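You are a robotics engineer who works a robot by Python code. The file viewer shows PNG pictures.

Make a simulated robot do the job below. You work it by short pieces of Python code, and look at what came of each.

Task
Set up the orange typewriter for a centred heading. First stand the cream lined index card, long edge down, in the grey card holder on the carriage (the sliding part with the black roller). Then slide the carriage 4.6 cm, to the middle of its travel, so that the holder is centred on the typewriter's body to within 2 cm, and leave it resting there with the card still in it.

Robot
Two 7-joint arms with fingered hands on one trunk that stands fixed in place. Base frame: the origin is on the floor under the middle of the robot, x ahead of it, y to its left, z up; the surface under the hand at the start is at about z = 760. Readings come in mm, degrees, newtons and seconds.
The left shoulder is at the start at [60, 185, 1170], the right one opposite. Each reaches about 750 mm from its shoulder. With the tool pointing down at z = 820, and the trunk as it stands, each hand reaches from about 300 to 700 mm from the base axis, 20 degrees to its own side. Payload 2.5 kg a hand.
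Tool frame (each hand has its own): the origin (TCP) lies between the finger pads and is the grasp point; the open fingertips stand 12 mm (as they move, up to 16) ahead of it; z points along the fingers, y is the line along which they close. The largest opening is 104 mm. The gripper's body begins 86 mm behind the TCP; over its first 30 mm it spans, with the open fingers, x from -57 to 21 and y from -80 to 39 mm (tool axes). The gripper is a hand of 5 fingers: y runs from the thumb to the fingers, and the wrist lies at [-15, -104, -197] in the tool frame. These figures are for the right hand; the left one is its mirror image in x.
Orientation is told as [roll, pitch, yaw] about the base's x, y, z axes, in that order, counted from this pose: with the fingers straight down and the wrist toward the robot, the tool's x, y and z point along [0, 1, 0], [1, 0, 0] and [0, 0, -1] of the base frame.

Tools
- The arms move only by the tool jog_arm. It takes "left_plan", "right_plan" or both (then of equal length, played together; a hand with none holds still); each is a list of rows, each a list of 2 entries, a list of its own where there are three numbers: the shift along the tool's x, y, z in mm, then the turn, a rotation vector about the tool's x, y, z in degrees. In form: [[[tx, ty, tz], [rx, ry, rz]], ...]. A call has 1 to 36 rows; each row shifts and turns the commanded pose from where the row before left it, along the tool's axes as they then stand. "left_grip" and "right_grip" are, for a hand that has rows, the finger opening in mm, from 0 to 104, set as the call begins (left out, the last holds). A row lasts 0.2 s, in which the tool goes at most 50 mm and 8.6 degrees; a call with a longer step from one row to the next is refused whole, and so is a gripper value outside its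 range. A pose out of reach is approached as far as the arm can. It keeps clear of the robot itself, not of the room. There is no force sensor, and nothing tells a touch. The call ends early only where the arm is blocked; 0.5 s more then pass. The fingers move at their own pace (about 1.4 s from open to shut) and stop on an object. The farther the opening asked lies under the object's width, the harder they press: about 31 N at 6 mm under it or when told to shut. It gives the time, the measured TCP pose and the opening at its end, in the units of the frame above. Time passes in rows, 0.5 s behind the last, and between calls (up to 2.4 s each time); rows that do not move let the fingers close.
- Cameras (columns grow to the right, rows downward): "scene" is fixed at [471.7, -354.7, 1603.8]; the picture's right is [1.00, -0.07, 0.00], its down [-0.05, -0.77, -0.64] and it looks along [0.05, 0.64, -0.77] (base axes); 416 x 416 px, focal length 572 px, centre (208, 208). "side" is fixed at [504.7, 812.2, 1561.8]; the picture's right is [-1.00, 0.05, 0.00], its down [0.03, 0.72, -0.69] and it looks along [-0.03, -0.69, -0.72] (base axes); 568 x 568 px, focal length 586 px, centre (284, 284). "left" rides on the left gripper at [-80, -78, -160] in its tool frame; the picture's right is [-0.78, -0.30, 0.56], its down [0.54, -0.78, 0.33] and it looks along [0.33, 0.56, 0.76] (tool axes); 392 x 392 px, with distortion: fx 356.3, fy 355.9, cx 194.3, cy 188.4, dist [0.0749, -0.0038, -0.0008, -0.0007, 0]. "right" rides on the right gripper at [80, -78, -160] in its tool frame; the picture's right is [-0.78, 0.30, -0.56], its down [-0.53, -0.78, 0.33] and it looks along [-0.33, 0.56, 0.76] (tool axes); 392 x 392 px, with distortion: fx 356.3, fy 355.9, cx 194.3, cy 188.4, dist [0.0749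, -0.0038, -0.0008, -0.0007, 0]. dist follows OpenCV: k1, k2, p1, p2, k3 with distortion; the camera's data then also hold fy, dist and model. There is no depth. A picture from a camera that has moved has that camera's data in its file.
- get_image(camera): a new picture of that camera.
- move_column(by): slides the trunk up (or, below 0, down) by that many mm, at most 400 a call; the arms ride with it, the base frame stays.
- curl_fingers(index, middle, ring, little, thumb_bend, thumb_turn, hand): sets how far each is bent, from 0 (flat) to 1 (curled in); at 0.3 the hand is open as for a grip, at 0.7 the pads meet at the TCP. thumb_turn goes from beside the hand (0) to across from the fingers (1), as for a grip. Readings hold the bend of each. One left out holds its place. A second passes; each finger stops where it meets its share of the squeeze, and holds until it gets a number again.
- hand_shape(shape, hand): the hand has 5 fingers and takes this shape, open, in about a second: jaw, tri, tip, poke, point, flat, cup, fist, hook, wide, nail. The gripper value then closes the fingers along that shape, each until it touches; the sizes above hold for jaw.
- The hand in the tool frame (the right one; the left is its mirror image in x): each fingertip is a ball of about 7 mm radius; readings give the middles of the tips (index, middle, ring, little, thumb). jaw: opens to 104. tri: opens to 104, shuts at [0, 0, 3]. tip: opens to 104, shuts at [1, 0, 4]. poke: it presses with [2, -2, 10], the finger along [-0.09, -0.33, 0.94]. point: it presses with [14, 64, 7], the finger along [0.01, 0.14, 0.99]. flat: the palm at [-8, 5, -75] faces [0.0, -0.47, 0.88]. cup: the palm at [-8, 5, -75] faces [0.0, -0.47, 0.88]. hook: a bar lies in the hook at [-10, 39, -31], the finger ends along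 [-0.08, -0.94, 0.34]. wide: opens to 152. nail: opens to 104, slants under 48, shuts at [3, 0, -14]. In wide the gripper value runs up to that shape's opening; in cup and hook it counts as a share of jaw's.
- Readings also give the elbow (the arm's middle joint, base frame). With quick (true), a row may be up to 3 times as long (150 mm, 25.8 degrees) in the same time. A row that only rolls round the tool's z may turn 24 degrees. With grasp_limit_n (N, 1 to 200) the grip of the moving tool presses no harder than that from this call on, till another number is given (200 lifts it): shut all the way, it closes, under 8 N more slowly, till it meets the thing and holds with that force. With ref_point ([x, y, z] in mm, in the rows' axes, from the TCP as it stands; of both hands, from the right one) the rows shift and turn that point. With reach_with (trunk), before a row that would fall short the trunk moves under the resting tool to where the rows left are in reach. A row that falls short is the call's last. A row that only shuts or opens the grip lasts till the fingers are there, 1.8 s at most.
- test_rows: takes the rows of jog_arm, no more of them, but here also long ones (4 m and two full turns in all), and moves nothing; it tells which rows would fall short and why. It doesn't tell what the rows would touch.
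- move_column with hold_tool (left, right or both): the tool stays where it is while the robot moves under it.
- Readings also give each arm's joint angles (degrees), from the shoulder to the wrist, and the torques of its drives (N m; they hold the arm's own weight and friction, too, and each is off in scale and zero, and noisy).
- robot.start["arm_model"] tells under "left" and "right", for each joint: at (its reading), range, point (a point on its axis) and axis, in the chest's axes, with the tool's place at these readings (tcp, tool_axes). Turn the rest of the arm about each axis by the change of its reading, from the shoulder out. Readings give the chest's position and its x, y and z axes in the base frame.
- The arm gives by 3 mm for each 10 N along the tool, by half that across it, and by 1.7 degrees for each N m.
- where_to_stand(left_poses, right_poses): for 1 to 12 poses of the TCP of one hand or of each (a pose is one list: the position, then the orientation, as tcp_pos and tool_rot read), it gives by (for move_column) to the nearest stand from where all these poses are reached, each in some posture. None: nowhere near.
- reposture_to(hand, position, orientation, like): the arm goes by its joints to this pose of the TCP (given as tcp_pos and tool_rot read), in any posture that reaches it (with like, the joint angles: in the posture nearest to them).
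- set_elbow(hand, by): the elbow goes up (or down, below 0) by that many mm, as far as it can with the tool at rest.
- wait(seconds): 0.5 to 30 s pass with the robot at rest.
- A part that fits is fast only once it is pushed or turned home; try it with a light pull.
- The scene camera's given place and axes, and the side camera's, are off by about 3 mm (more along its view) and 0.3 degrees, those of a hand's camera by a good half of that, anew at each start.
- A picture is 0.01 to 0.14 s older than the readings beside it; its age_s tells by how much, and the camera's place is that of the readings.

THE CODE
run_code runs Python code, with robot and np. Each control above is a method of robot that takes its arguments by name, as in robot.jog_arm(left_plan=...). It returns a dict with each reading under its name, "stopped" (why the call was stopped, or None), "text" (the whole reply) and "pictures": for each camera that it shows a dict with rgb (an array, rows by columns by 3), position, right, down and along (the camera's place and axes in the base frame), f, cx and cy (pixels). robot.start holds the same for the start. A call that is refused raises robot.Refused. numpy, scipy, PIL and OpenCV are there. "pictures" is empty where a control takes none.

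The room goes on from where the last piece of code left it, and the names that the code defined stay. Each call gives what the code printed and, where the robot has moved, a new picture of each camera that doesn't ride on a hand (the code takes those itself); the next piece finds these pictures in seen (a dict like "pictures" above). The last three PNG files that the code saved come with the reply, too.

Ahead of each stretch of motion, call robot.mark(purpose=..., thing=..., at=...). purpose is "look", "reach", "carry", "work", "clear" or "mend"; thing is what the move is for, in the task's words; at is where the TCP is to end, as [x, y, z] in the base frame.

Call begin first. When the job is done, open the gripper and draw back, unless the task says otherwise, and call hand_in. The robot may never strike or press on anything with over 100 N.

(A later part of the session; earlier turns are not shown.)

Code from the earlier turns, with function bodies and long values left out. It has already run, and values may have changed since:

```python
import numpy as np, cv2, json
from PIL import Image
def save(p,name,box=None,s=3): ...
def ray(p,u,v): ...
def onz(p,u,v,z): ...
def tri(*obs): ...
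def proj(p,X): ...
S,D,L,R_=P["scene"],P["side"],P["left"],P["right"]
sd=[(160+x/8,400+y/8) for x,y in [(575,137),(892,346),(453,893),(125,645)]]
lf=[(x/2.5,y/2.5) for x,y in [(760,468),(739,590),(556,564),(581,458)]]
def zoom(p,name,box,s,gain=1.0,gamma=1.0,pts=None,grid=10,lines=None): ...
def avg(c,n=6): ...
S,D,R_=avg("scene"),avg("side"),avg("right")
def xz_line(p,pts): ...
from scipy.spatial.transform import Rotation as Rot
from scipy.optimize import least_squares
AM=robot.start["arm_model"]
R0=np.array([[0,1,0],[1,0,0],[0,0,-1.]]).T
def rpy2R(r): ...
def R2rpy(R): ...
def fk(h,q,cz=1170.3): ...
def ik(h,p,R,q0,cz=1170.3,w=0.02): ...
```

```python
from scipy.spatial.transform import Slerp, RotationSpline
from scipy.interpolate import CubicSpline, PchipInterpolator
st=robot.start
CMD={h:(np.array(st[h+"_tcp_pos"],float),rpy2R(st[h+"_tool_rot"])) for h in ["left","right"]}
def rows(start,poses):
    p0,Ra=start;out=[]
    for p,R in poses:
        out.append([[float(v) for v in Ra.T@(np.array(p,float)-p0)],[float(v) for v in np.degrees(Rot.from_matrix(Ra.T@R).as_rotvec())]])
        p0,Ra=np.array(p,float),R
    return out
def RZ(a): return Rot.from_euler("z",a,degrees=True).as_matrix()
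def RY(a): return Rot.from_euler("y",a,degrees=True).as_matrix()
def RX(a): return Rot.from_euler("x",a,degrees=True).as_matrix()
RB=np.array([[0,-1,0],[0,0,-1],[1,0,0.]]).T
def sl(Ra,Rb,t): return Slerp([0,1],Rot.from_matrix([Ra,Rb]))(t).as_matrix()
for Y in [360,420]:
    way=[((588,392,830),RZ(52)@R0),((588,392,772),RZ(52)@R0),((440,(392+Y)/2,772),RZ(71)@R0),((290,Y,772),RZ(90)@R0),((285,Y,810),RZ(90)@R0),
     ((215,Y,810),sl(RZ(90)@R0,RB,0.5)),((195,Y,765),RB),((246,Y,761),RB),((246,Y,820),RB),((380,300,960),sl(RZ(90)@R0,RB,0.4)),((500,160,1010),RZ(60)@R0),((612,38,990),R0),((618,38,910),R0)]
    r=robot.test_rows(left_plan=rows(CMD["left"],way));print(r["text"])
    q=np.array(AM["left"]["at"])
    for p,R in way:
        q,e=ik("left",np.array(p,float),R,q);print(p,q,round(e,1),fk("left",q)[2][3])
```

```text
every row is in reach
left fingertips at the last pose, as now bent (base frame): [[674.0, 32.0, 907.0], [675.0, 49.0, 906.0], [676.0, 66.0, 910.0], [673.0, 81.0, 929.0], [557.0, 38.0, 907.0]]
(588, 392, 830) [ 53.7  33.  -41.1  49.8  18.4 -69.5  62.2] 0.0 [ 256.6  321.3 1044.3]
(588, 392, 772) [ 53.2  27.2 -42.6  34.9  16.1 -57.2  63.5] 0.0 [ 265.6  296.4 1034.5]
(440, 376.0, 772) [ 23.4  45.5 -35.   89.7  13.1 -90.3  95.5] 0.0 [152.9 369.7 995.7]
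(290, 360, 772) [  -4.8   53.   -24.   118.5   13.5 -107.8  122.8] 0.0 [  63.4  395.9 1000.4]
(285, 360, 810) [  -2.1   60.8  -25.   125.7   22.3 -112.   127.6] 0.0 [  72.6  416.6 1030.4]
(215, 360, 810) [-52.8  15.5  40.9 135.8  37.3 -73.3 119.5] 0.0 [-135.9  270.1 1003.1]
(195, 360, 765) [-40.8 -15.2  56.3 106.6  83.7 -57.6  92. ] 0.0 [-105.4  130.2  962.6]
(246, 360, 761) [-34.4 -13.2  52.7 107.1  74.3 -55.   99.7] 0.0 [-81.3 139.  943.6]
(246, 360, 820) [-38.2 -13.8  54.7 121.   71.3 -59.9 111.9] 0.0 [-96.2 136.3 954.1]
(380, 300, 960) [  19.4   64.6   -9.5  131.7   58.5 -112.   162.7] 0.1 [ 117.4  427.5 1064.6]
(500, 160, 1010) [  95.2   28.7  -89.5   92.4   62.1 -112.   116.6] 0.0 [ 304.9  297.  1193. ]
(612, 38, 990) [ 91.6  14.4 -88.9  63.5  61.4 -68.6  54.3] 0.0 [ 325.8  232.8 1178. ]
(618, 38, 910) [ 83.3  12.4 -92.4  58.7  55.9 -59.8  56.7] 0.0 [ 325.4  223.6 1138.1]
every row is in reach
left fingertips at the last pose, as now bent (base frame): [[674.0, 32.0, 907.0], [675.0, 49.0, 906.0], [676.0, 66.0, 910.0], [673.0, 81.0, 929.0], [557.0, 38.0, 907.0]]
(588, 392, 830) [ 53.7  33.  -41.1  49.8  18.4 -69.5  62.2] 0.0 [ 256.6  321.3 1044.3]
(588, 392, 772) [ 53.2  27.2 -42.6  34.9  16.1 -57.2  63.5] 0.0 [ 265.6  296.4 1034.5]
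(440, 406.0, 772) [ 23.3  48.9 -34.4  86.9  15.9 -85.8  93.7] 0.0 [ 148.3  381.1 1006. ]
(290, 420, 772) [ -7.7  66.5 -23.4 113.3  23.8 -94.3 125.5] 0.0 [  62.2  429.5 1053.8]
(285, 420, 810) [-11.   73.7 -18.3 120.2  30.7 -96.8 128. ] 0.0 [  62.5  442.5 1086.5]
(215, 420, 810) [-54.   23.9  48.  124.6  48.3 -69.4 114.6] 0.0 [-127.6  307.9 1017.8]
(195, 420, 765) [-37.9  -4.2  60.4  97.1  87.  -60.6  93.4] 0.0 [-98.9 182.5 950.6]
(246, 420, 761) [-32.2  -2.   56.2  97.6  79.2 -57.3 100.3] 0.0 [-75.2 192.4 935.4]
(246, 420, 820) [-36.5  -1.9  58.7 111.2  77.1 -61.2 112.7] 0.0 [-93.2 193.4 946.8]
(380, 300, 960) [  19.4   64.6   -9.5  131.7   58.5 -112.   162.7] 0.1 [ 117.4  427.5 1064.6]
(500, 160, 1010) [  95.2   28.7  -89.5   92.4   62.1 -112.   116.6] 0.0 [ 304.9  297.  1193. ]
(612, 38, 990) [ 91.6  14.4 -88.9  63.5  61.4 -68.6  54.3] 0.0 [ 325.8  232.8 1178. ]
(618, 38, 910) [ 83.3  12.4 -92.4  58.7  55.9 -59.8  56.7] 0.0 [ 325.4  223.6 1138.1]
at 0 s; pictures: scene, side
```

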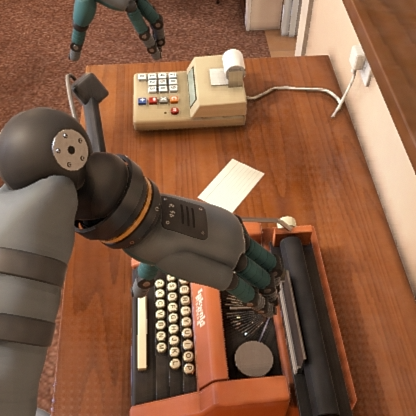

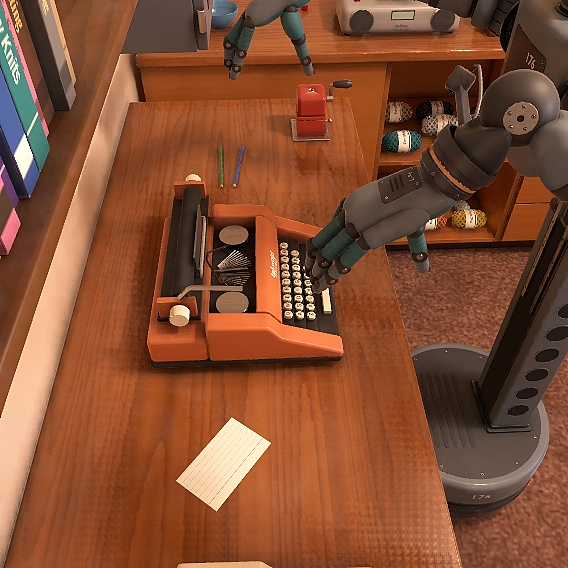

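```python
def path(start,way,vmax=40,wmax=7.0,ramp=3,nmin=3):
    """smooth path through waypoints, eased at both ends; returns poses, one per row"""
    W=[start]+[(np.array(p,float),R) for p,R in way]
    ps=np.array([w[0] for w in W]);Rs=Rot.from_matrix([w[1] for w in W])
    d=[max(np.linalg.norm(ps[i+1]-ps[i])/vmax,np.degrees((Rs[i].inv()*Rs[i+1]).magnitude())/wmax,1e-3) for i in range(len(W)-1)]
    s=np.r_[0,np.cumsum(d)]
    fp=PchipInterpolator(s,ps);fr=RotationSpline(s,Rs) if len(W)>2 else Slerp(s,Rs)
    ss=np.linspace(0,s[-1],600);pp=fp(ss);rr=fr(ss)
    c=np.maximum(np.linalg.norm(np.diff(pp,axis=0),axis=1)/vmax,np.degrees((rr[:-1].inv()*rr[1:]).magnitude())/wmax)
    c=np.r_[0,np.cumsum(c+1e-9)]
    n=nmin
    while True:
        k=np.arange(n);v=np.minimum(1,np.minimum((k+0.7)/ramp,(n-k-0.3)/ramp))
        if v.sum()>=c[-1]:break
        n+=1
    u=np.cumsum(v)/v.sum()*c[-1];t=np.clip(np.interp(u,c,ss),0,s[-1]);t[-1]=s[-1]
    return [(fp(x),fr(x).as_matrix()) for x in t]
def show(r,hs=("left",)):
    print("t",r["t"],"stopped",r["stopped"],"chest",r["chest position"])
    for h in hs:
        print(h,"tcp",r[h+"_tcp_pos"],r[h+"_tool_rot"],"w",r[h+"_width"],"| cmd",CMD[h][0],R2rpy(CMD[h][1]) if abs(CMD[h][1][0,2])<0.99 else "")
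        print("  tips",r[h+"_fingertips"],"bend",r[h+"_bend"]);print("  q",r[h+"_joint angles"],"tau",r[h+"_joint torques"],"elbow",r[h+"_elbow"])
def go(left=None,right=None,**kw):
    global last
    a={};n=max(len(left or []),len(right or []))
    for h,ps in (("left",left),("right",right)):
        if ps:
            ps=list(ps)+[ps[-1]]*(n-len(ps));a[h+"_plan"]=rows(CMD[h],ps)
    last=robot.jog_arm(**a,**kw)
    for h,ps in (("left",left),("right",right)):
        if ps: CMD[h]=(np.array(ps[-1][0],float),ps[-1][1])
    show(last,[h for h,ps in (("left",left),("right",right)) if ps])
    if last["stopped"]: print(last["text"])
    return last
def tips(r,h):
    return np.array(r[h+"_tcp_pos"])+np.array(r[h+"_fingertips"])@rpy2R(r[h+"_tool_rot"]).T
def pic(c): return robot.get_image(camera=c)["pictures"][c]
cc=np.array([574.2,403.2,760]);uu=np.array([0.616,0.788,0]);nn=np.array([-0.788,0.616,0])
pp=cc-16*nn
robot.mark(purpose="reach",thing="cream lined index card",at=[float(pp[0]),float(pp[1]),775.])
r=robot.hand_shape(shape="tri",hand="left");show(r)
ps=path(CMD["left"],[((pp[0]-35,pp[1]-6,900),RZ(42)@R0),((pp[0],pp[1],800),RZ(52)@R0)])
print(len(ps))
r=go(left=ps,left_grip=64);print(tips(r,"left"))
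L1=pic("left");zoom(L1,"a.png",(0,0,392,392),2.5,grid=50,pts=tips(r,"left"))
```

```text
t 0.9 stopped None chest [3.3, 1.8, 1170.3]
left tcp [391.8, 356.1, 1110.2] [-0.1, 0.1, 0.0] w 102.1 | cmd [ 391.7  356.2 1110.2] [0.  0.1 0. ]
  tips [[-7.9, 57.7, 3.0], [9.4, 58.4, 4.1], [25.1, -7.9, -50.6], [36.3, -10.7, -55.9], [-0.2, -59.9, 2.5]] bend [0.31, 0.3, 0.92, 0.92, 0.3, 0.97]
  q [37.5, 86.1, -3.0, 113.5, 85.5, -89.2, 23.7] tau [5.64, 6.22, 4.06, -1.36, -0.32, 0.65, 0.04] elbow [88.0, 454.7, 1167.2]
12
t 4.0 stopped None chest [4.1, 2.2, 1169.6]
left tcp [586.7, 393.6, 799.0] [0.0, -0.1, 51.8] w 63.0 | cmd [586.8 393.3 800. ] [ 0.  0. 52.]
  tips [[-8.8, 39.4, 4.0], [9.0, 39.1, 4.4], [24.7, -7.0, -55.2], [36.9, -8.1, -62.8], [-0.3, -40.0, 2.7]] bend [0.45, 0.45, 0.95, 0.96, 0.47, 0.99]
  q [49.9, 31.0, -37.0, 47.5, 14.1, -65.6, 62.1] tau [12.09, 2.84, 1.95, 2.07, -0.62, 0.42, -0.02] elbow [251.1, 312.2, 1030.1]
[[618.  419.1 795.1]
 [603.8 429.9 794.7]
 [562.9 403.3 854.2]
 [552.6 410.  861.8]
 [562.2 362.  796.2]]
at 4 s; pictures: scene, side, a.png
```

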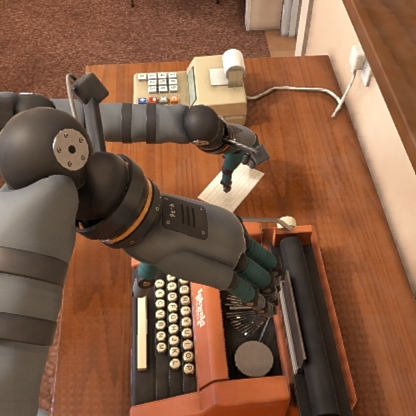

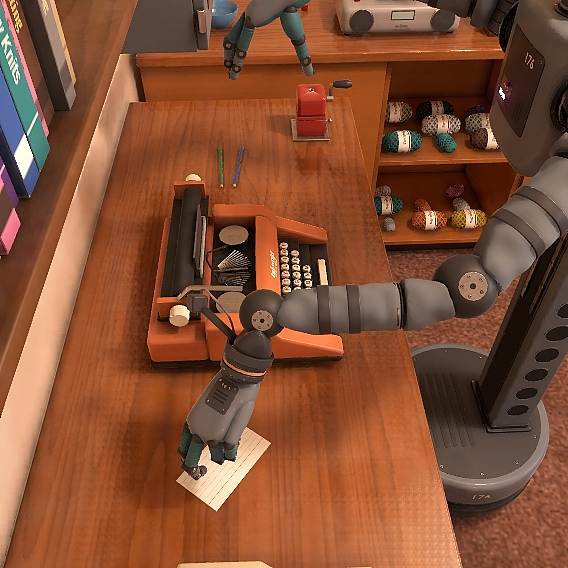

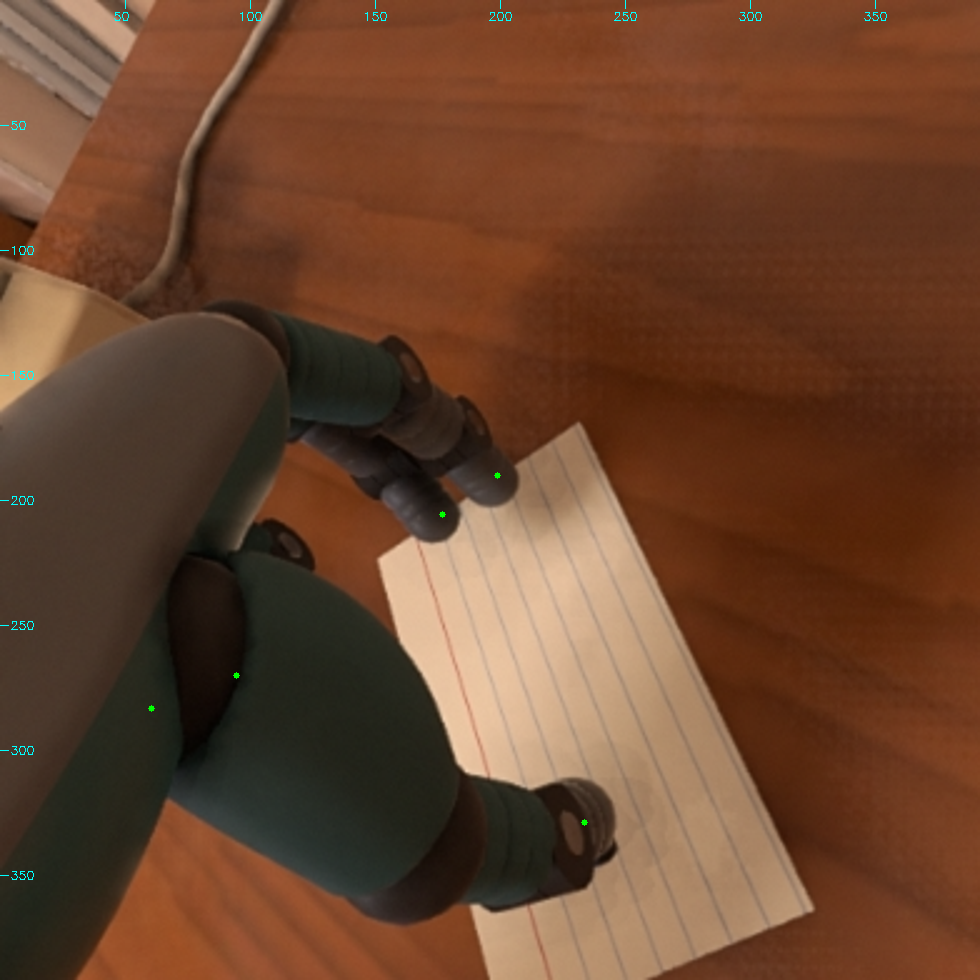

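```python
c1=[(813.5/2.5,910/2.5),None,(377.5/2.5,559/2.5),(579/2.5,422.5/2.5)]
for z in [757,759,760,761,763]:
    X=[onz(L1,*c,z) if c else None for c in c1]
    print(z,X,np.linalg.norm(X[0]-X[3]),np.linalg.norm(X[2]-X[3]))
for i in [0,2,3]:
    print(tri((L1,*c1[i]),(L,*lf[i])),tri((L1,*c1[i]),(D,*sd[i])))
for z in [757,760,763]:
    X=[onz(L,*c,z) for c in lf];print(z,[round(np.linalg.norm(X[i]-X[(i+1)%4]),1) for i in range(4)])
    X=[onz(D,*c,z) for c in sd];print(z,[round(np.linalg.norm(X[i]-X[(i+1)%4]),1) for i in range(4)])
D1=pic("side")
zoom(D1,"a.png",(380,330,480,568),4.5,lines=[[(262,y,760) for y in (250,600)]])
```

```text
757 [array([564.8, 329.6, 757. ]), None, array([583.6, 479.9, 757. ]), array([644.6, 431.9, 757. ])] 129.76400695505413 77.5669481014195
759 [array([565.1, 329.2, 759. ]), None, array([583.8, 478. , 759. ]), array([644.1, 430.5, 759. ])] 128.47921480698426 76.79895851625685
760 [array([565.3, 328.9, 760. ]), None, array([583.9, 477. , 760. ]), array([643.9, 429.7, 760. ])] 127.8368187329494 76.4149637236757
761 [array([565.5, 328.7, 761. ]), None, array([584., 476., 761.]), array([643.7, 429. , 761. ])] 127.1944226589144 76.03096893109436
763 [array([565.8, 328.2, 763. ]), None, array([584.1, 474.1, 763. ]), array([643.3, 427.5, 763. ])] 125.90963051084455 75.26297934593168
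(array([566.2, 328.2, 764.9]), [0.4, 0.4]) (array([564. , 329.3, 757.3]), [0.8, 0.8])
(array([584.4, 474.9, 762.8]), [0.5, 0.5]) (array([583. , 477.7, 759.1]), [0.9, 0.9])
(array([643.4, 427.2, 764.3]), [0.6, 0.6]) (array([643.1, 430. , 759.5]), [0.9, 0.9])
757 [np.float64(77.0), np.float64(128.5), np.float64(77.4), np.float64(127.5)]
757 [np.float64(76.8), np.float64(127.8), np.float64(77.0), np.float64(127.7)]
760 [np.float64(76.6), np.float64(127.8), np.float64(76.9), np.float64(126.7)]
760 [np.float64(76.5), np.float64(127.4), np.float64(76.7), np.float64(127.2)]
763 [np.float64(76.1), np.float64(127.0), np.float64(76.4), np.float64(126.0)]
763 [np.float64(76.3), np.float64(126.9), np.float64(76.4), np.float64(126.7)]
at 4 s; pictures: a.png
```

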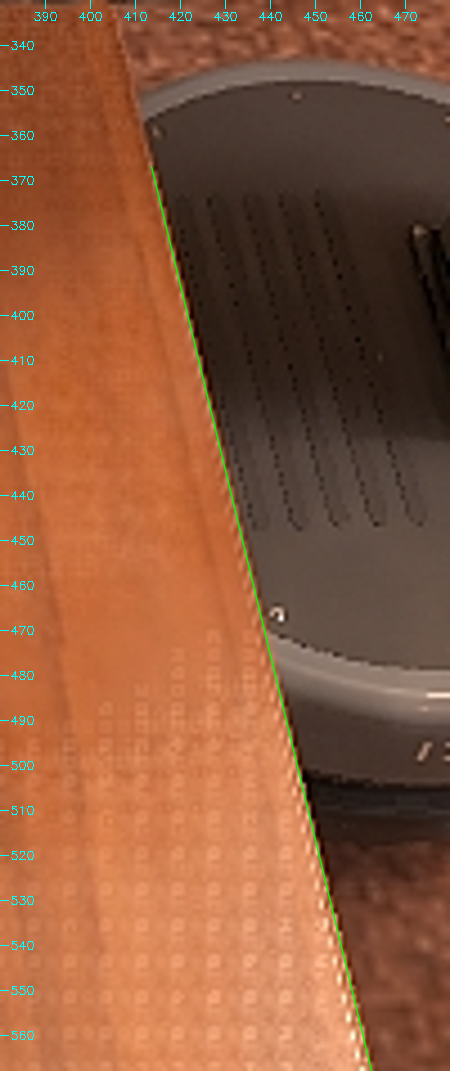

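```python
cc=np.array([574.7,402.4,761.]);pp=cc-16*nn
TL=RX(-1.1)
robot.mark(purpose="reach",thing="cream lined index card",at=[float(pp[0]),float(pp[1]),770.])
Rp=RZ(52)@R0@TL
r=go(left=[((pp[0],pp[1],z),Rp) for z in (792,782,775,771.5,770)]);print(tips(r,"left"))
L2=pic("left");zoom(L2,"a.png",(0,0,392,392),2.5,grid=50,pts=tips(r,"left"))
```

```text
t 5.3 stopped None chest [4.1, -0.2, 1170.7]
left tcp [588.7, 393.6, 772.9] [-0.2, -1.0, 51.8] w 62.6 | cmd [587.3 392.5 770. ] [ 0.  -1.1 52. ]
  tips [[-8.8, 39.4, 4.0], [9.0, 39.1, 4.4], [24.7, -7.0, -55.2], [36.9, -8.1, -62.8], [1.4, -40.0, 2.5]] bend [0.45, 0.45, 0.95, 0.96, 0.47, 1.0]
  q [49.8, 28.1, -37.5, 40.3, 11.9, -59.1, 63.6] tau [8.19, 1.41, 0.94, 0.67, -0.06, 0.2, -0.05] elbow [254.9, 301.3, 1025.0]
[[620.  419.2 769.6]
 [605.9 429.9 769.2]
 [564.2 402.7 827.9]
 [553.8 409.3 835.4]
 [562.9 363.1 769.7]]
at 5 s; pictures: scene, side, a.png
```

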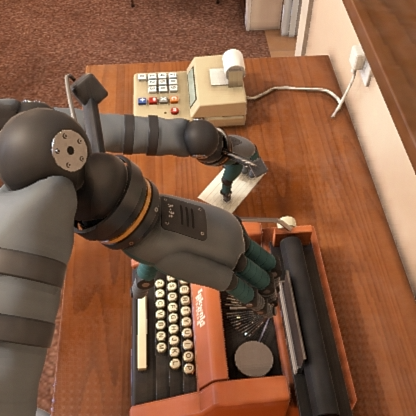

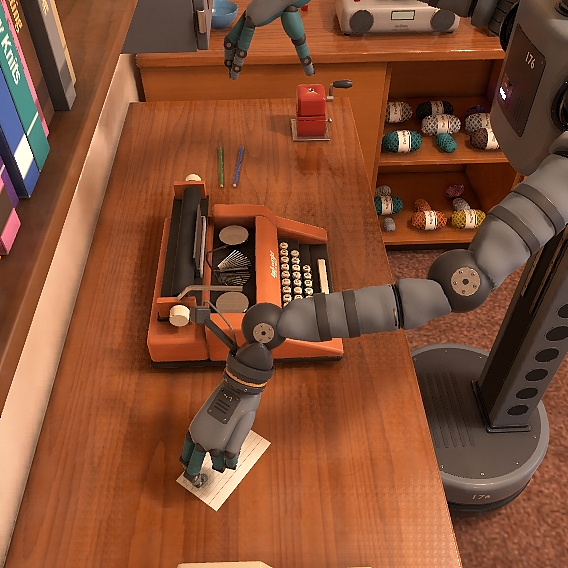

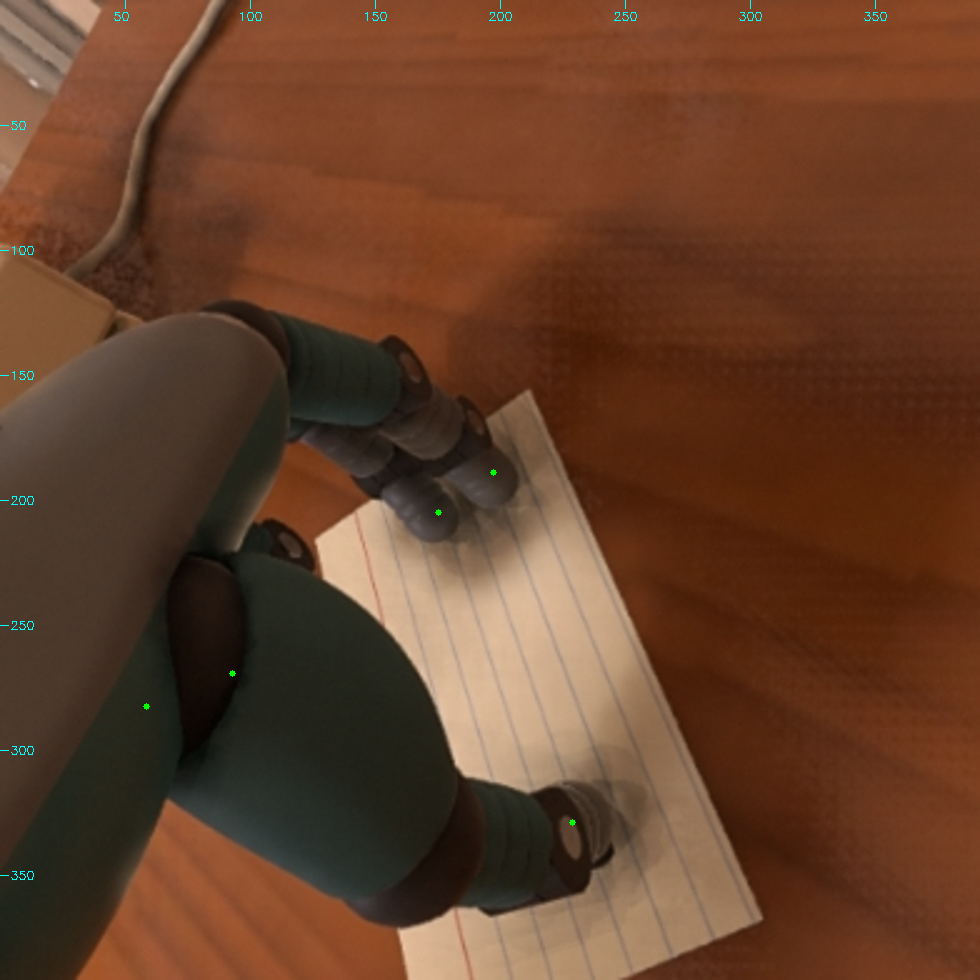

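```python
robot.mark(purpose="work",thing="cream lined index card",at=[287.,420.,770.])
pe=np.array([287.,420,770]);p0=CMD["left"][0].copy()
def dragpose(f): return (p0+(pe-p0)*f,RZ(52+38*f)@R0@TL)
r=go(left=path(CMD["left"],[dragpose(0.25)],vmax=18,ramp=2));print(tips(r,"left"))
L3=pic("left");zoom(L3,"a.png",(0,0,392,392),2.5,grid=50,pts=tips(r,"left"))
```

```text
t 7.0 stopped None chest [5.8, 0.8, 1169.3]
left tcp [514.7, 398.1, 773.2] [-0.4, -0.9, 61.7] w 66.1 | cmd [512.2 399.4 770. ] [ 0.  -1.1 61.5]
  tips [[-8.8, 39.4, 4.0], [9.0, 39.1, 4.4], [24.7, -7.0, -55.2], [36.9, -8.1, -62.8], [0.3, -41.6, 3.0]] bend [0.45, 0.45, 0.95, 0.96, 0.44, 0.99]
  q [34.3, 39.8, -35.6, 70.3, 12.2, -76.1, 79.7] tau [5.26, 4.69, 1.47, 0.42, -0.33, -0.58, -0.25] elbow [196.6, 347.9, 1001.3]
[[541.2 428.7 769.9]
 [525.4 436.8 769.4]
 [488.9 403.1 828.1]
 [477.5 407.8 835.6]
 [494.8 361.7 769.5]]
at 7 s; pictures: scene, side, a.png
```

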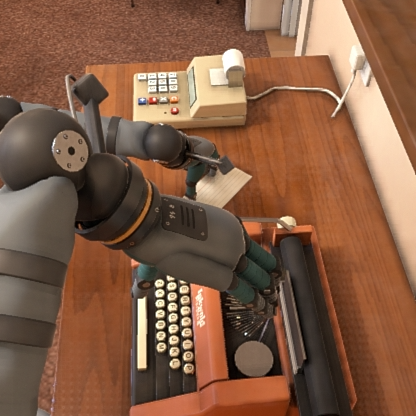

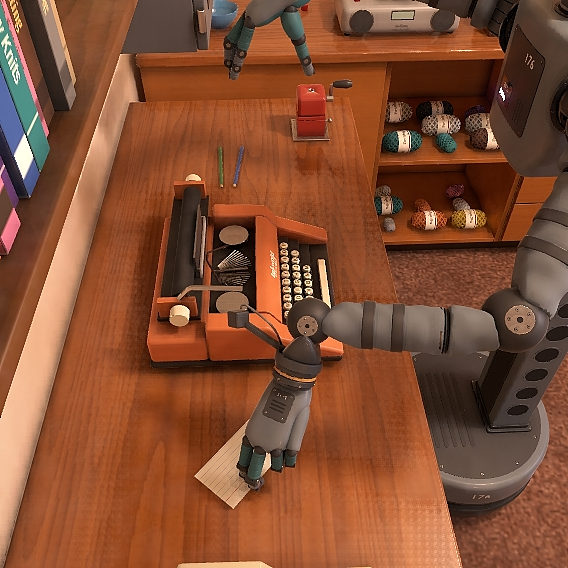

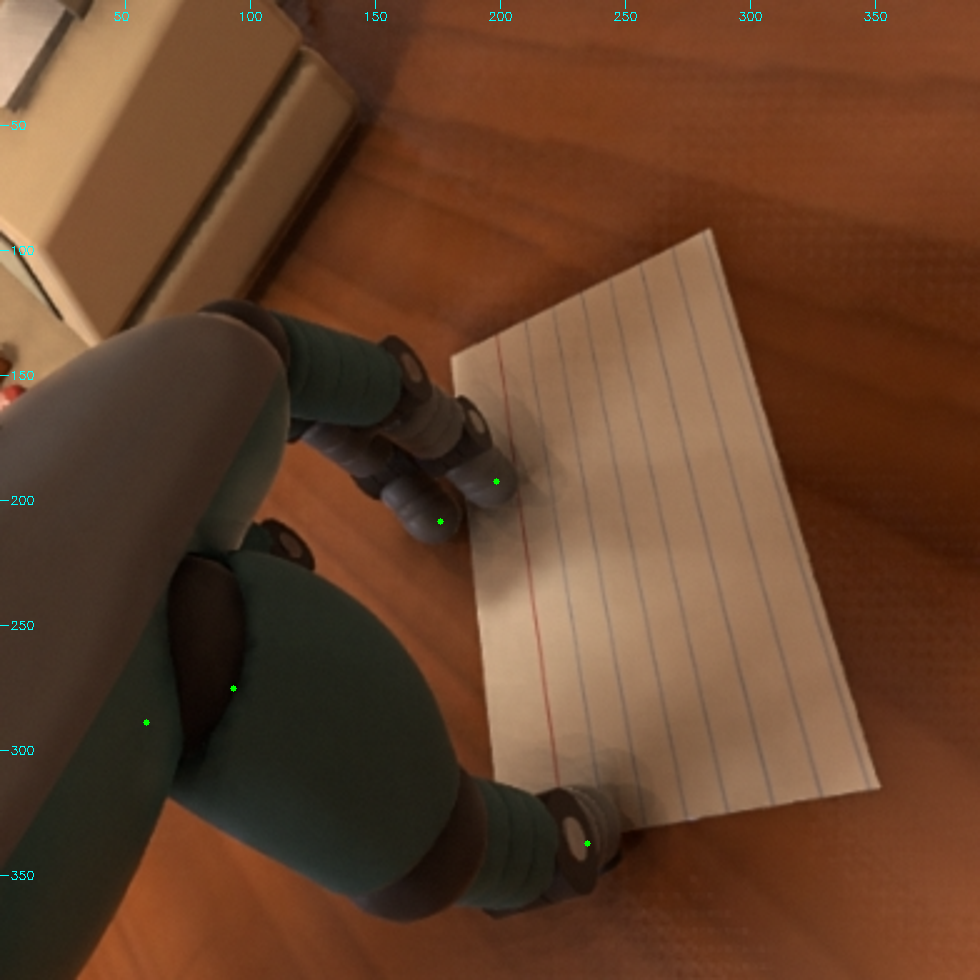

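```python
c3=[(881/2.5,787/2.5),None,(450.5/2.5,357/2.5),(710/2.5,228.5/2.5)]
X=[onz(L3,*c,761) if c else None for c in c3];print(X,np.linalg.norm(X[0]-X[3]),np.linalg.norm(X[2]-X[3]))
print("centre",(X[0]+X[2])/2,"ang",np.degrees(np.arctan2(*(X[3]-X[0])[[1,0]])))
c2=[(763/2.5,919/2.5),None,(315/2.5,540/2.5),(529/2.5,389/2.5)]
X2=[onz(L2,*c,761) if c else None for c in c2];print(X2,"centre",(X2[0]+X2[2])/2)
D3=pic("side");print([onz(D3,u,v,761) for u,v in [(194,475),(233.5,509)]])
def jac(h,q):
    p,R,_=fk(h,q);J=np.zeros((6,7))
    for i in range(7):
        d=np.array(q,float);d[i]+=0.01;p2,R2,_=fk(h,d)
        J[:3,i]=(p2-p)/1000/np.radians(0.01);J[3:,i]=Rot.from_matrix(R2@R.T).as_rotvec()/np.radians(0.01)
    return J
qa=[49.9,31.0,-37.0,47.5,14.1,-65.6,62.1];ta=np.array([12.09,2.84,1.95,2.07,-0.62,0.42,-0.02])
qb=[49.8,28.1,-37.5,40.3,11.9,-59.1,63.6];tb=np.array([8.19,1.41,0.94,0.67,-0.06,0.2,-0.05])
qc=[34.3,39.8,-35.6,70.3,12.2,-76.1,79.7];tc=np.array([5.26,4.69,1.47,0.42,-0.33,-0.58,-0.25])
q0=AM["left"]["at"];t0=np.array(robot.start["left_joint torques"])
def gfeat(h,q):
    def U(q):
        p,R,pts=fk(h,q);return np.array([pts[3][2],pts[5][2],p[2],(p+R@np.array([-80,-78,-160.]))[2]])/1000
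    G=np.zeros((7,4));u=U(q)
    for i in range(7):
        d=np.array(q,float);d[i]+=0.01;G[i]=(U(d)-u)/np.radians(0.01)
    return G
m=np.linalg.lstsq(np.vstack([gfeat("left",q0),gfeat("left",qa)]),np.r_[t0,ta],rcond=None)[0];print(m)
np.set_printoptions(precision=2)
for q,t in [(q0,t0),(qa,ta),(qb,tb),(qc,tc)]:
    res=t-gfeat("left",q)@m;F=-np.linalg.lstsq(jac("left",q)[:3].T,res,rcond=None)[0];print(res,F)
np.set_printoptions(precision=1)
zoom(D3,"a.png",(185,410,305,520),8)
zoom(L3,"b.png",(140,130,280,380),4,gamma=0.7)
```

```text
[array([535. , 328.7, 761. ]), None, array([562.3, 474.8, 761. ]), array([619.2, 423.8, 761. ])] 127.07186184509456 76.39563938503493
centre [548.6 401.8 761. ] ang 48.465612878230765
[array([566.3, 328.5, 761. ]), None, array([584.5, 475.1, 761. ]), array([644.4, 428.1, 761. ])] centre [575.4 401.8 761. ]
[array([616.2, 423.5, 761. ]), array([558.7, 475.8, 761. ])]
[19.6  7.5  7.7  0.6]
[ 0.56 -0.37 -0.32 -0.64 -0.08 -0.09 -0.05] [-1.78 -0.58  0.24]
[ 0.63 -0.51 -0.54 -1.07 -0.06 -0.09 -0.13] [-1.46 -0.45  1.15]
[-3.37 -1.78 -1.17 -2.46  0.48 -0.32 -0.16] [-2.18 -0.28  9.12]
[-4.04 -0.16 -1.94 -2.4   0.42 -0.89 -0.36] [ 1.95 -1.71  7.71]
at 7 s; pictures: a.png, b.png
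```

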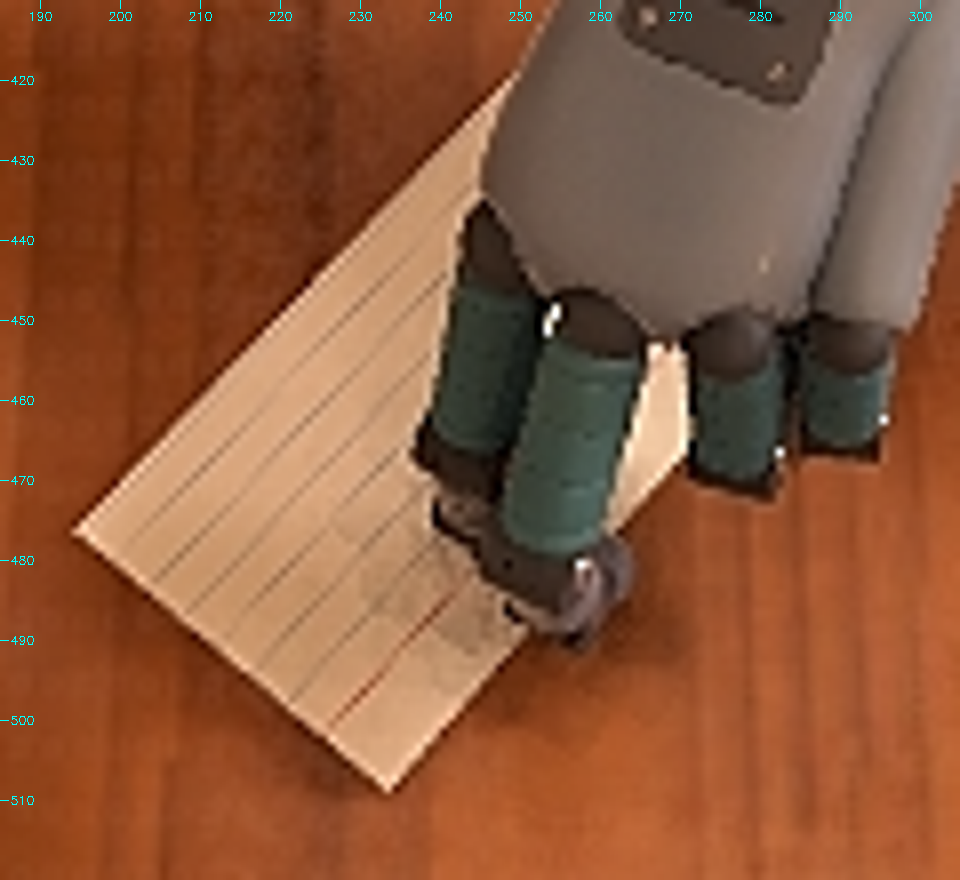

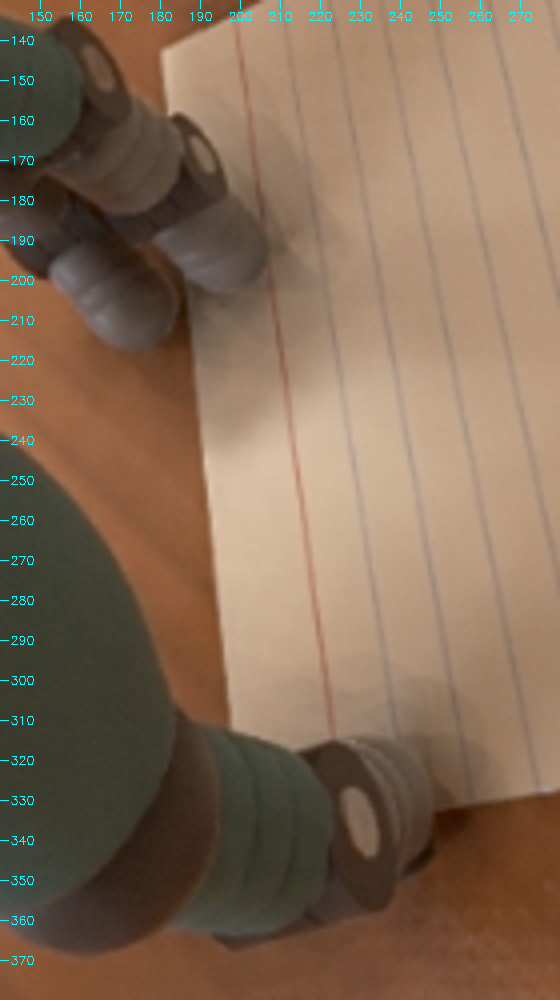

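```python
C0=np.array([548.6,401.8,0]);a0=48.5
def cardpose(s,Rt=120.):
    # card centre and long-axis angle after s mm along the arc and the straight
    sa=np.radians(90-a0)*Rt;h0=np.radians(a0+90)
    t=min(max(s,0),sa);h=h0+t/Rt
    c=C0+Rt*np.array([np.sin(h)-np.sin(h0),-np.cos(h)+np.cos(h0),0])+(s-t)*np.array([np.cos(h),np.sin(h),0])
    return c,np.degrees(h)-90
def pusher(c,a,z,back=3.0):
    n=RZ(a)@np.array([0,1.,0]);R=RZ(a-6.5)@R0
    p=c-(38.1+back)*n-R@np.array([4.5,-0.5,0]);p[2]=z
    return p,R@TL
p1,R1=pusher(*cardpose(-8),769.)
robot.mark(purpose="mend",thing="cream lined index card",at=[float(v) for v in p1])
pc,Rc=CMD["left"]
ps=path(CMD["left"],[(pc+[3,-1,16],Rc),((pc+p1)/2+[0,0,24],sl(Rc,R1,0.5)),(p1+[-2,1,15],R1),(p1+[0,0,5],R1)],vmax=22,wmax=6,ramp=2)+[(p1+[0,0,1.5],R1),(p1,R1)]
print(len(ps))
r=go(left=ps);print(tips(r,"left"))
L4=pic("left");zoom(L4,"a.png",(0,0,392,392),2.5,grid=50,pts=tips(r,"left"))
```

```text
9
t 9.6 stopped None chest [5.6, 1.0, 1169.3]
left tcp [589.5, 367.1, 771.8] [0.0, -0.7, 42.0] w 65.3 | cmd [588.8 366.3 769. ] [ 0.  -1.1 42. ]
  tips [[-8.8, 39.4, 4.0], [9.0, 39.1, 4.4], [24.7, -7.0, -55.2], [36.9, -8.1, -62.8], [1.0, -41.0, 3.0]] bend [0.45, 0.45, 0.95, 0.96, 0.45, 1.0]
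  q [46.8, 30.4, -39.3, 48.7, 16.1, -58.3, 57.4] tau [8.82, 1.7, 1.23, 0.81, -0.09, 0.21, -0.01] elbow [246.4, 313.2, 1014.3]
[[624.7 387.  768.3]
 [612.6 400.  767.9]
 [567.3 380.3 826.9]
 [558.2 388.6 834.5]
 [558.4 340.4 768.3]]
at 10 s; pictures: scene, side, a.png
```

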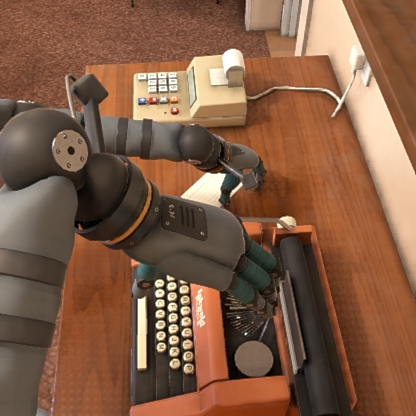

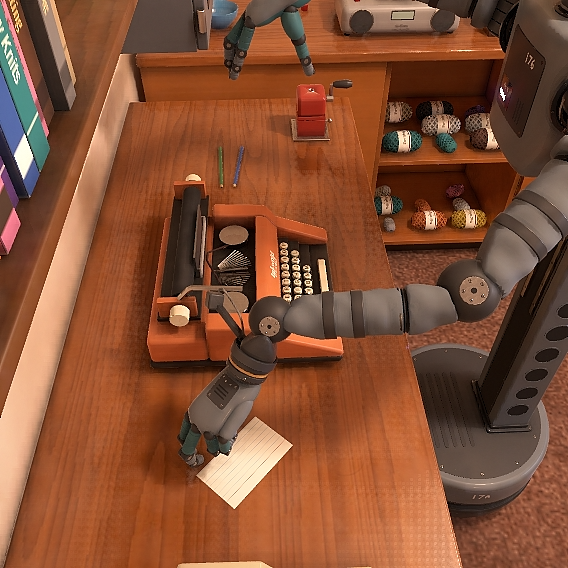

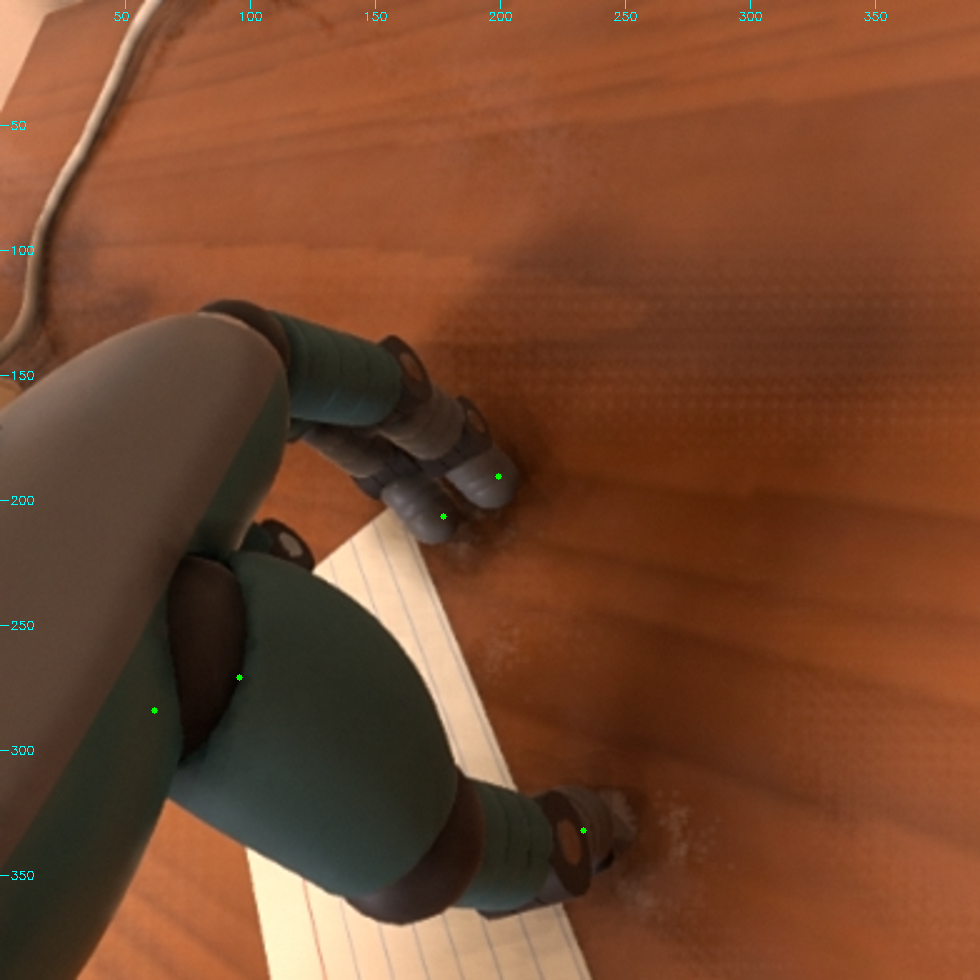

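```python
robot.mark(purpose="work",thing="cream lined index card",at=[316.,432.,769.])
ss=-8+np.cumsum([4,7,8,8,8,8,5])
r=go(left=[pusher(*cardpose(s),769.) for s in ss]);print(tips(r,"left"),ss[-1],cardpose(ss[-1]))
def corners(c,a,z=761.3):
    u=RZ(a)@np.array([1.,0,0]);n=RZ(a)@np.array([0,1.,0]);c=np.array([c[0],c[1],z])
    return np.array([c+i*63.5*u+j*38.1*n for i,j in [(-1,-1),(-1,1),(1,1),(1,-1),(-1,-1)]])
L5=pic("left");zoom(L5,"a.png",(0,0,392,392),2.5,grid=50,lines=[corners(*cardpose(ss[-1]))])
```

```text
t 11.4 stopped None chest [2.3, 0.2, 1169.0]
left tcp [559.8, 403.0, 772.5] [-0.8, -0.5, 61.0] w 52.7 | cmd [557.  405.5 769. ] [ 0.  -1.1 61.1]
  tips [[-6.9, 32.0, 3.6], [9.9, 31.9, 2.5], [24.8, -7.6, -57.6], [35.7, -8.0, -64.4], [-0.7, -32.6, 3.7]] bend [0.5, 0.51, 0.96, 0.98, 0.47, 0.99]
  q [44.5, 31.8, -35.7, 50.7, 10.4, -68.4, 73.2] tau [6.54, 4.68, 1.12, -0.07, -0.74, -0.07, -0.09] elbow [236.4, 317.6, 1010.1]
[[581.4 427.6 769.3]
 [566.6 435.7 770.1]
 [533.5 408.3 829.7]
 [523.6 413.3 836.3]
 [544.7 374.2 768.5]] 40 (array([514.8, 422.9,   0. ]), np.float64(67.59859317102746))
at 12 s; pictures: scene, side, a.png
```

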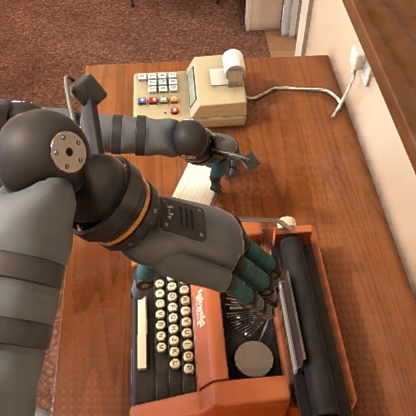

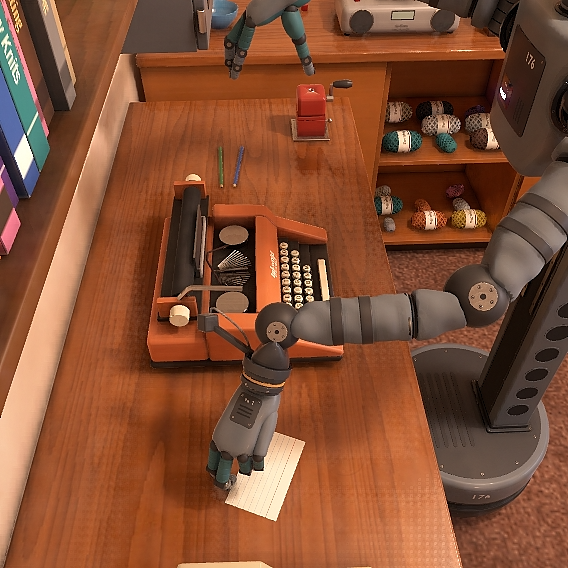

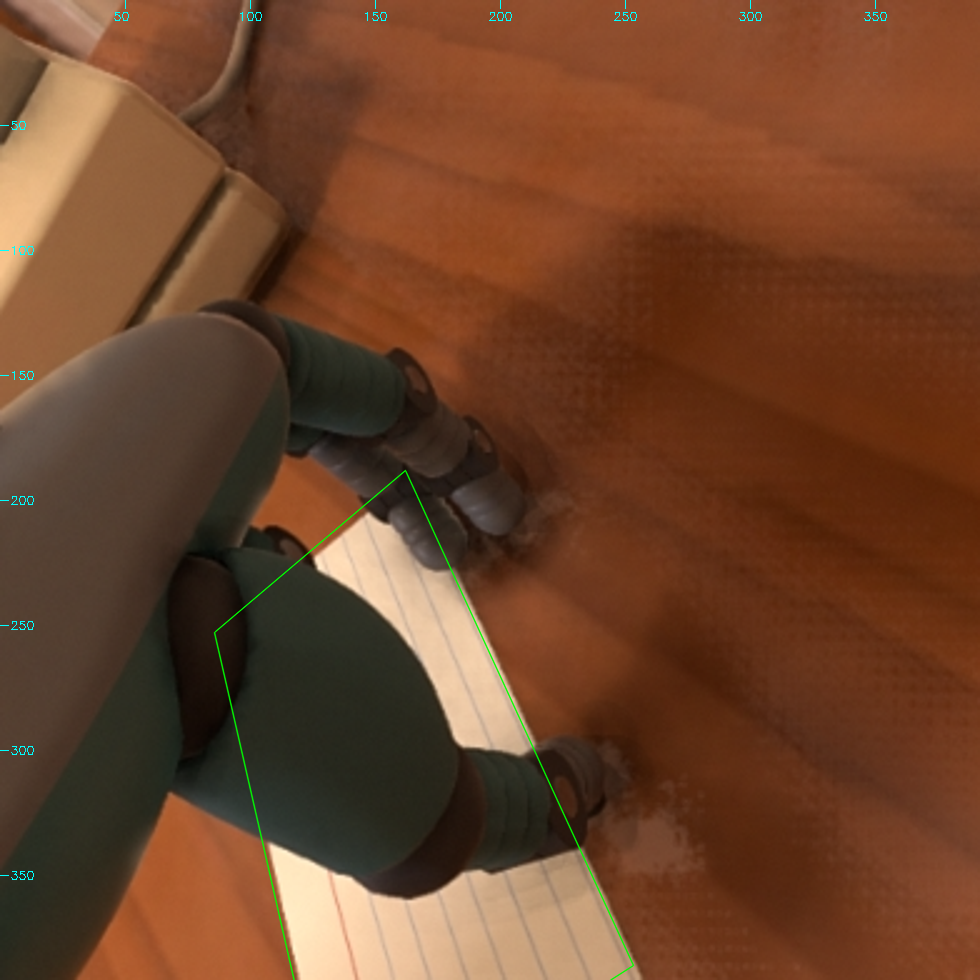

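```python
sa=np.radians(90-a0)*120;ca=cardpose(sa)[0];s_end=sa+ca[0]-335
ss=40+np.cumsum([4,7,8,8,8,8,9,10]+[11]*9+[9,6,3]);ss=40+(ss-40)*(s_end-40)/(ss[-1]-40)
r=go(left=[pusher(*cardpose(s),769.4) for s in ss]);print(tips(r,"left"),ss[-1],cardpose(ss[-1]))
L5=pic("left");zoom(L5,"a.png",(0,0,392,392),2.5,grid=50,lines=[corners(*cardpose(ss[-1])),[(263,y,760) for y in range(300,700,20)]])
D5=pic("side");zoom(D5,"b.png",(320,400,480,560),6,lines=[corners(*cardpose(ss[-1]))])
```

```text
t 16.6 stopped None chest [2.8, 0.4, 1169.1]
left tcp [383.0, 433.6, 771.5] [-0.8, -0.7, 83.6] w 65.0 | cmd [380.6 431.9 769.4] [ 0.  -1.1 83.5]
  tips [[-9.3, 39.8, 3.5], [8.4, 39.1, 4.1], [24.0, -6.6, -55.8], [36.2, -8.3, -62.7], [-1.1, -41.1, 2.5]] bend [0.46, 0.45, 0.95, 0.96, 0.44, 0.99]
  q [9.8, 53.4, -24.3, 96.2, 15.9, -92.3, 104.6] tau [1.71, 5.39, 0.87, -0.22, 0.1, -0.8, -0.27] elbow [108.7, 395.2, 1007.9]
[[396.7 472.1 768.6]
 [379.1 473.4 767.8]
 [357.6 429.1 826.9]
 [345.1 428.7 833.6]
 [379.6 392.7 768.5]] 221.00299096342917 (array([335. , 431.9,   0. ]), np.float64(90.0))
at 17 s; pictures: scene, side, a.png, b.png
```

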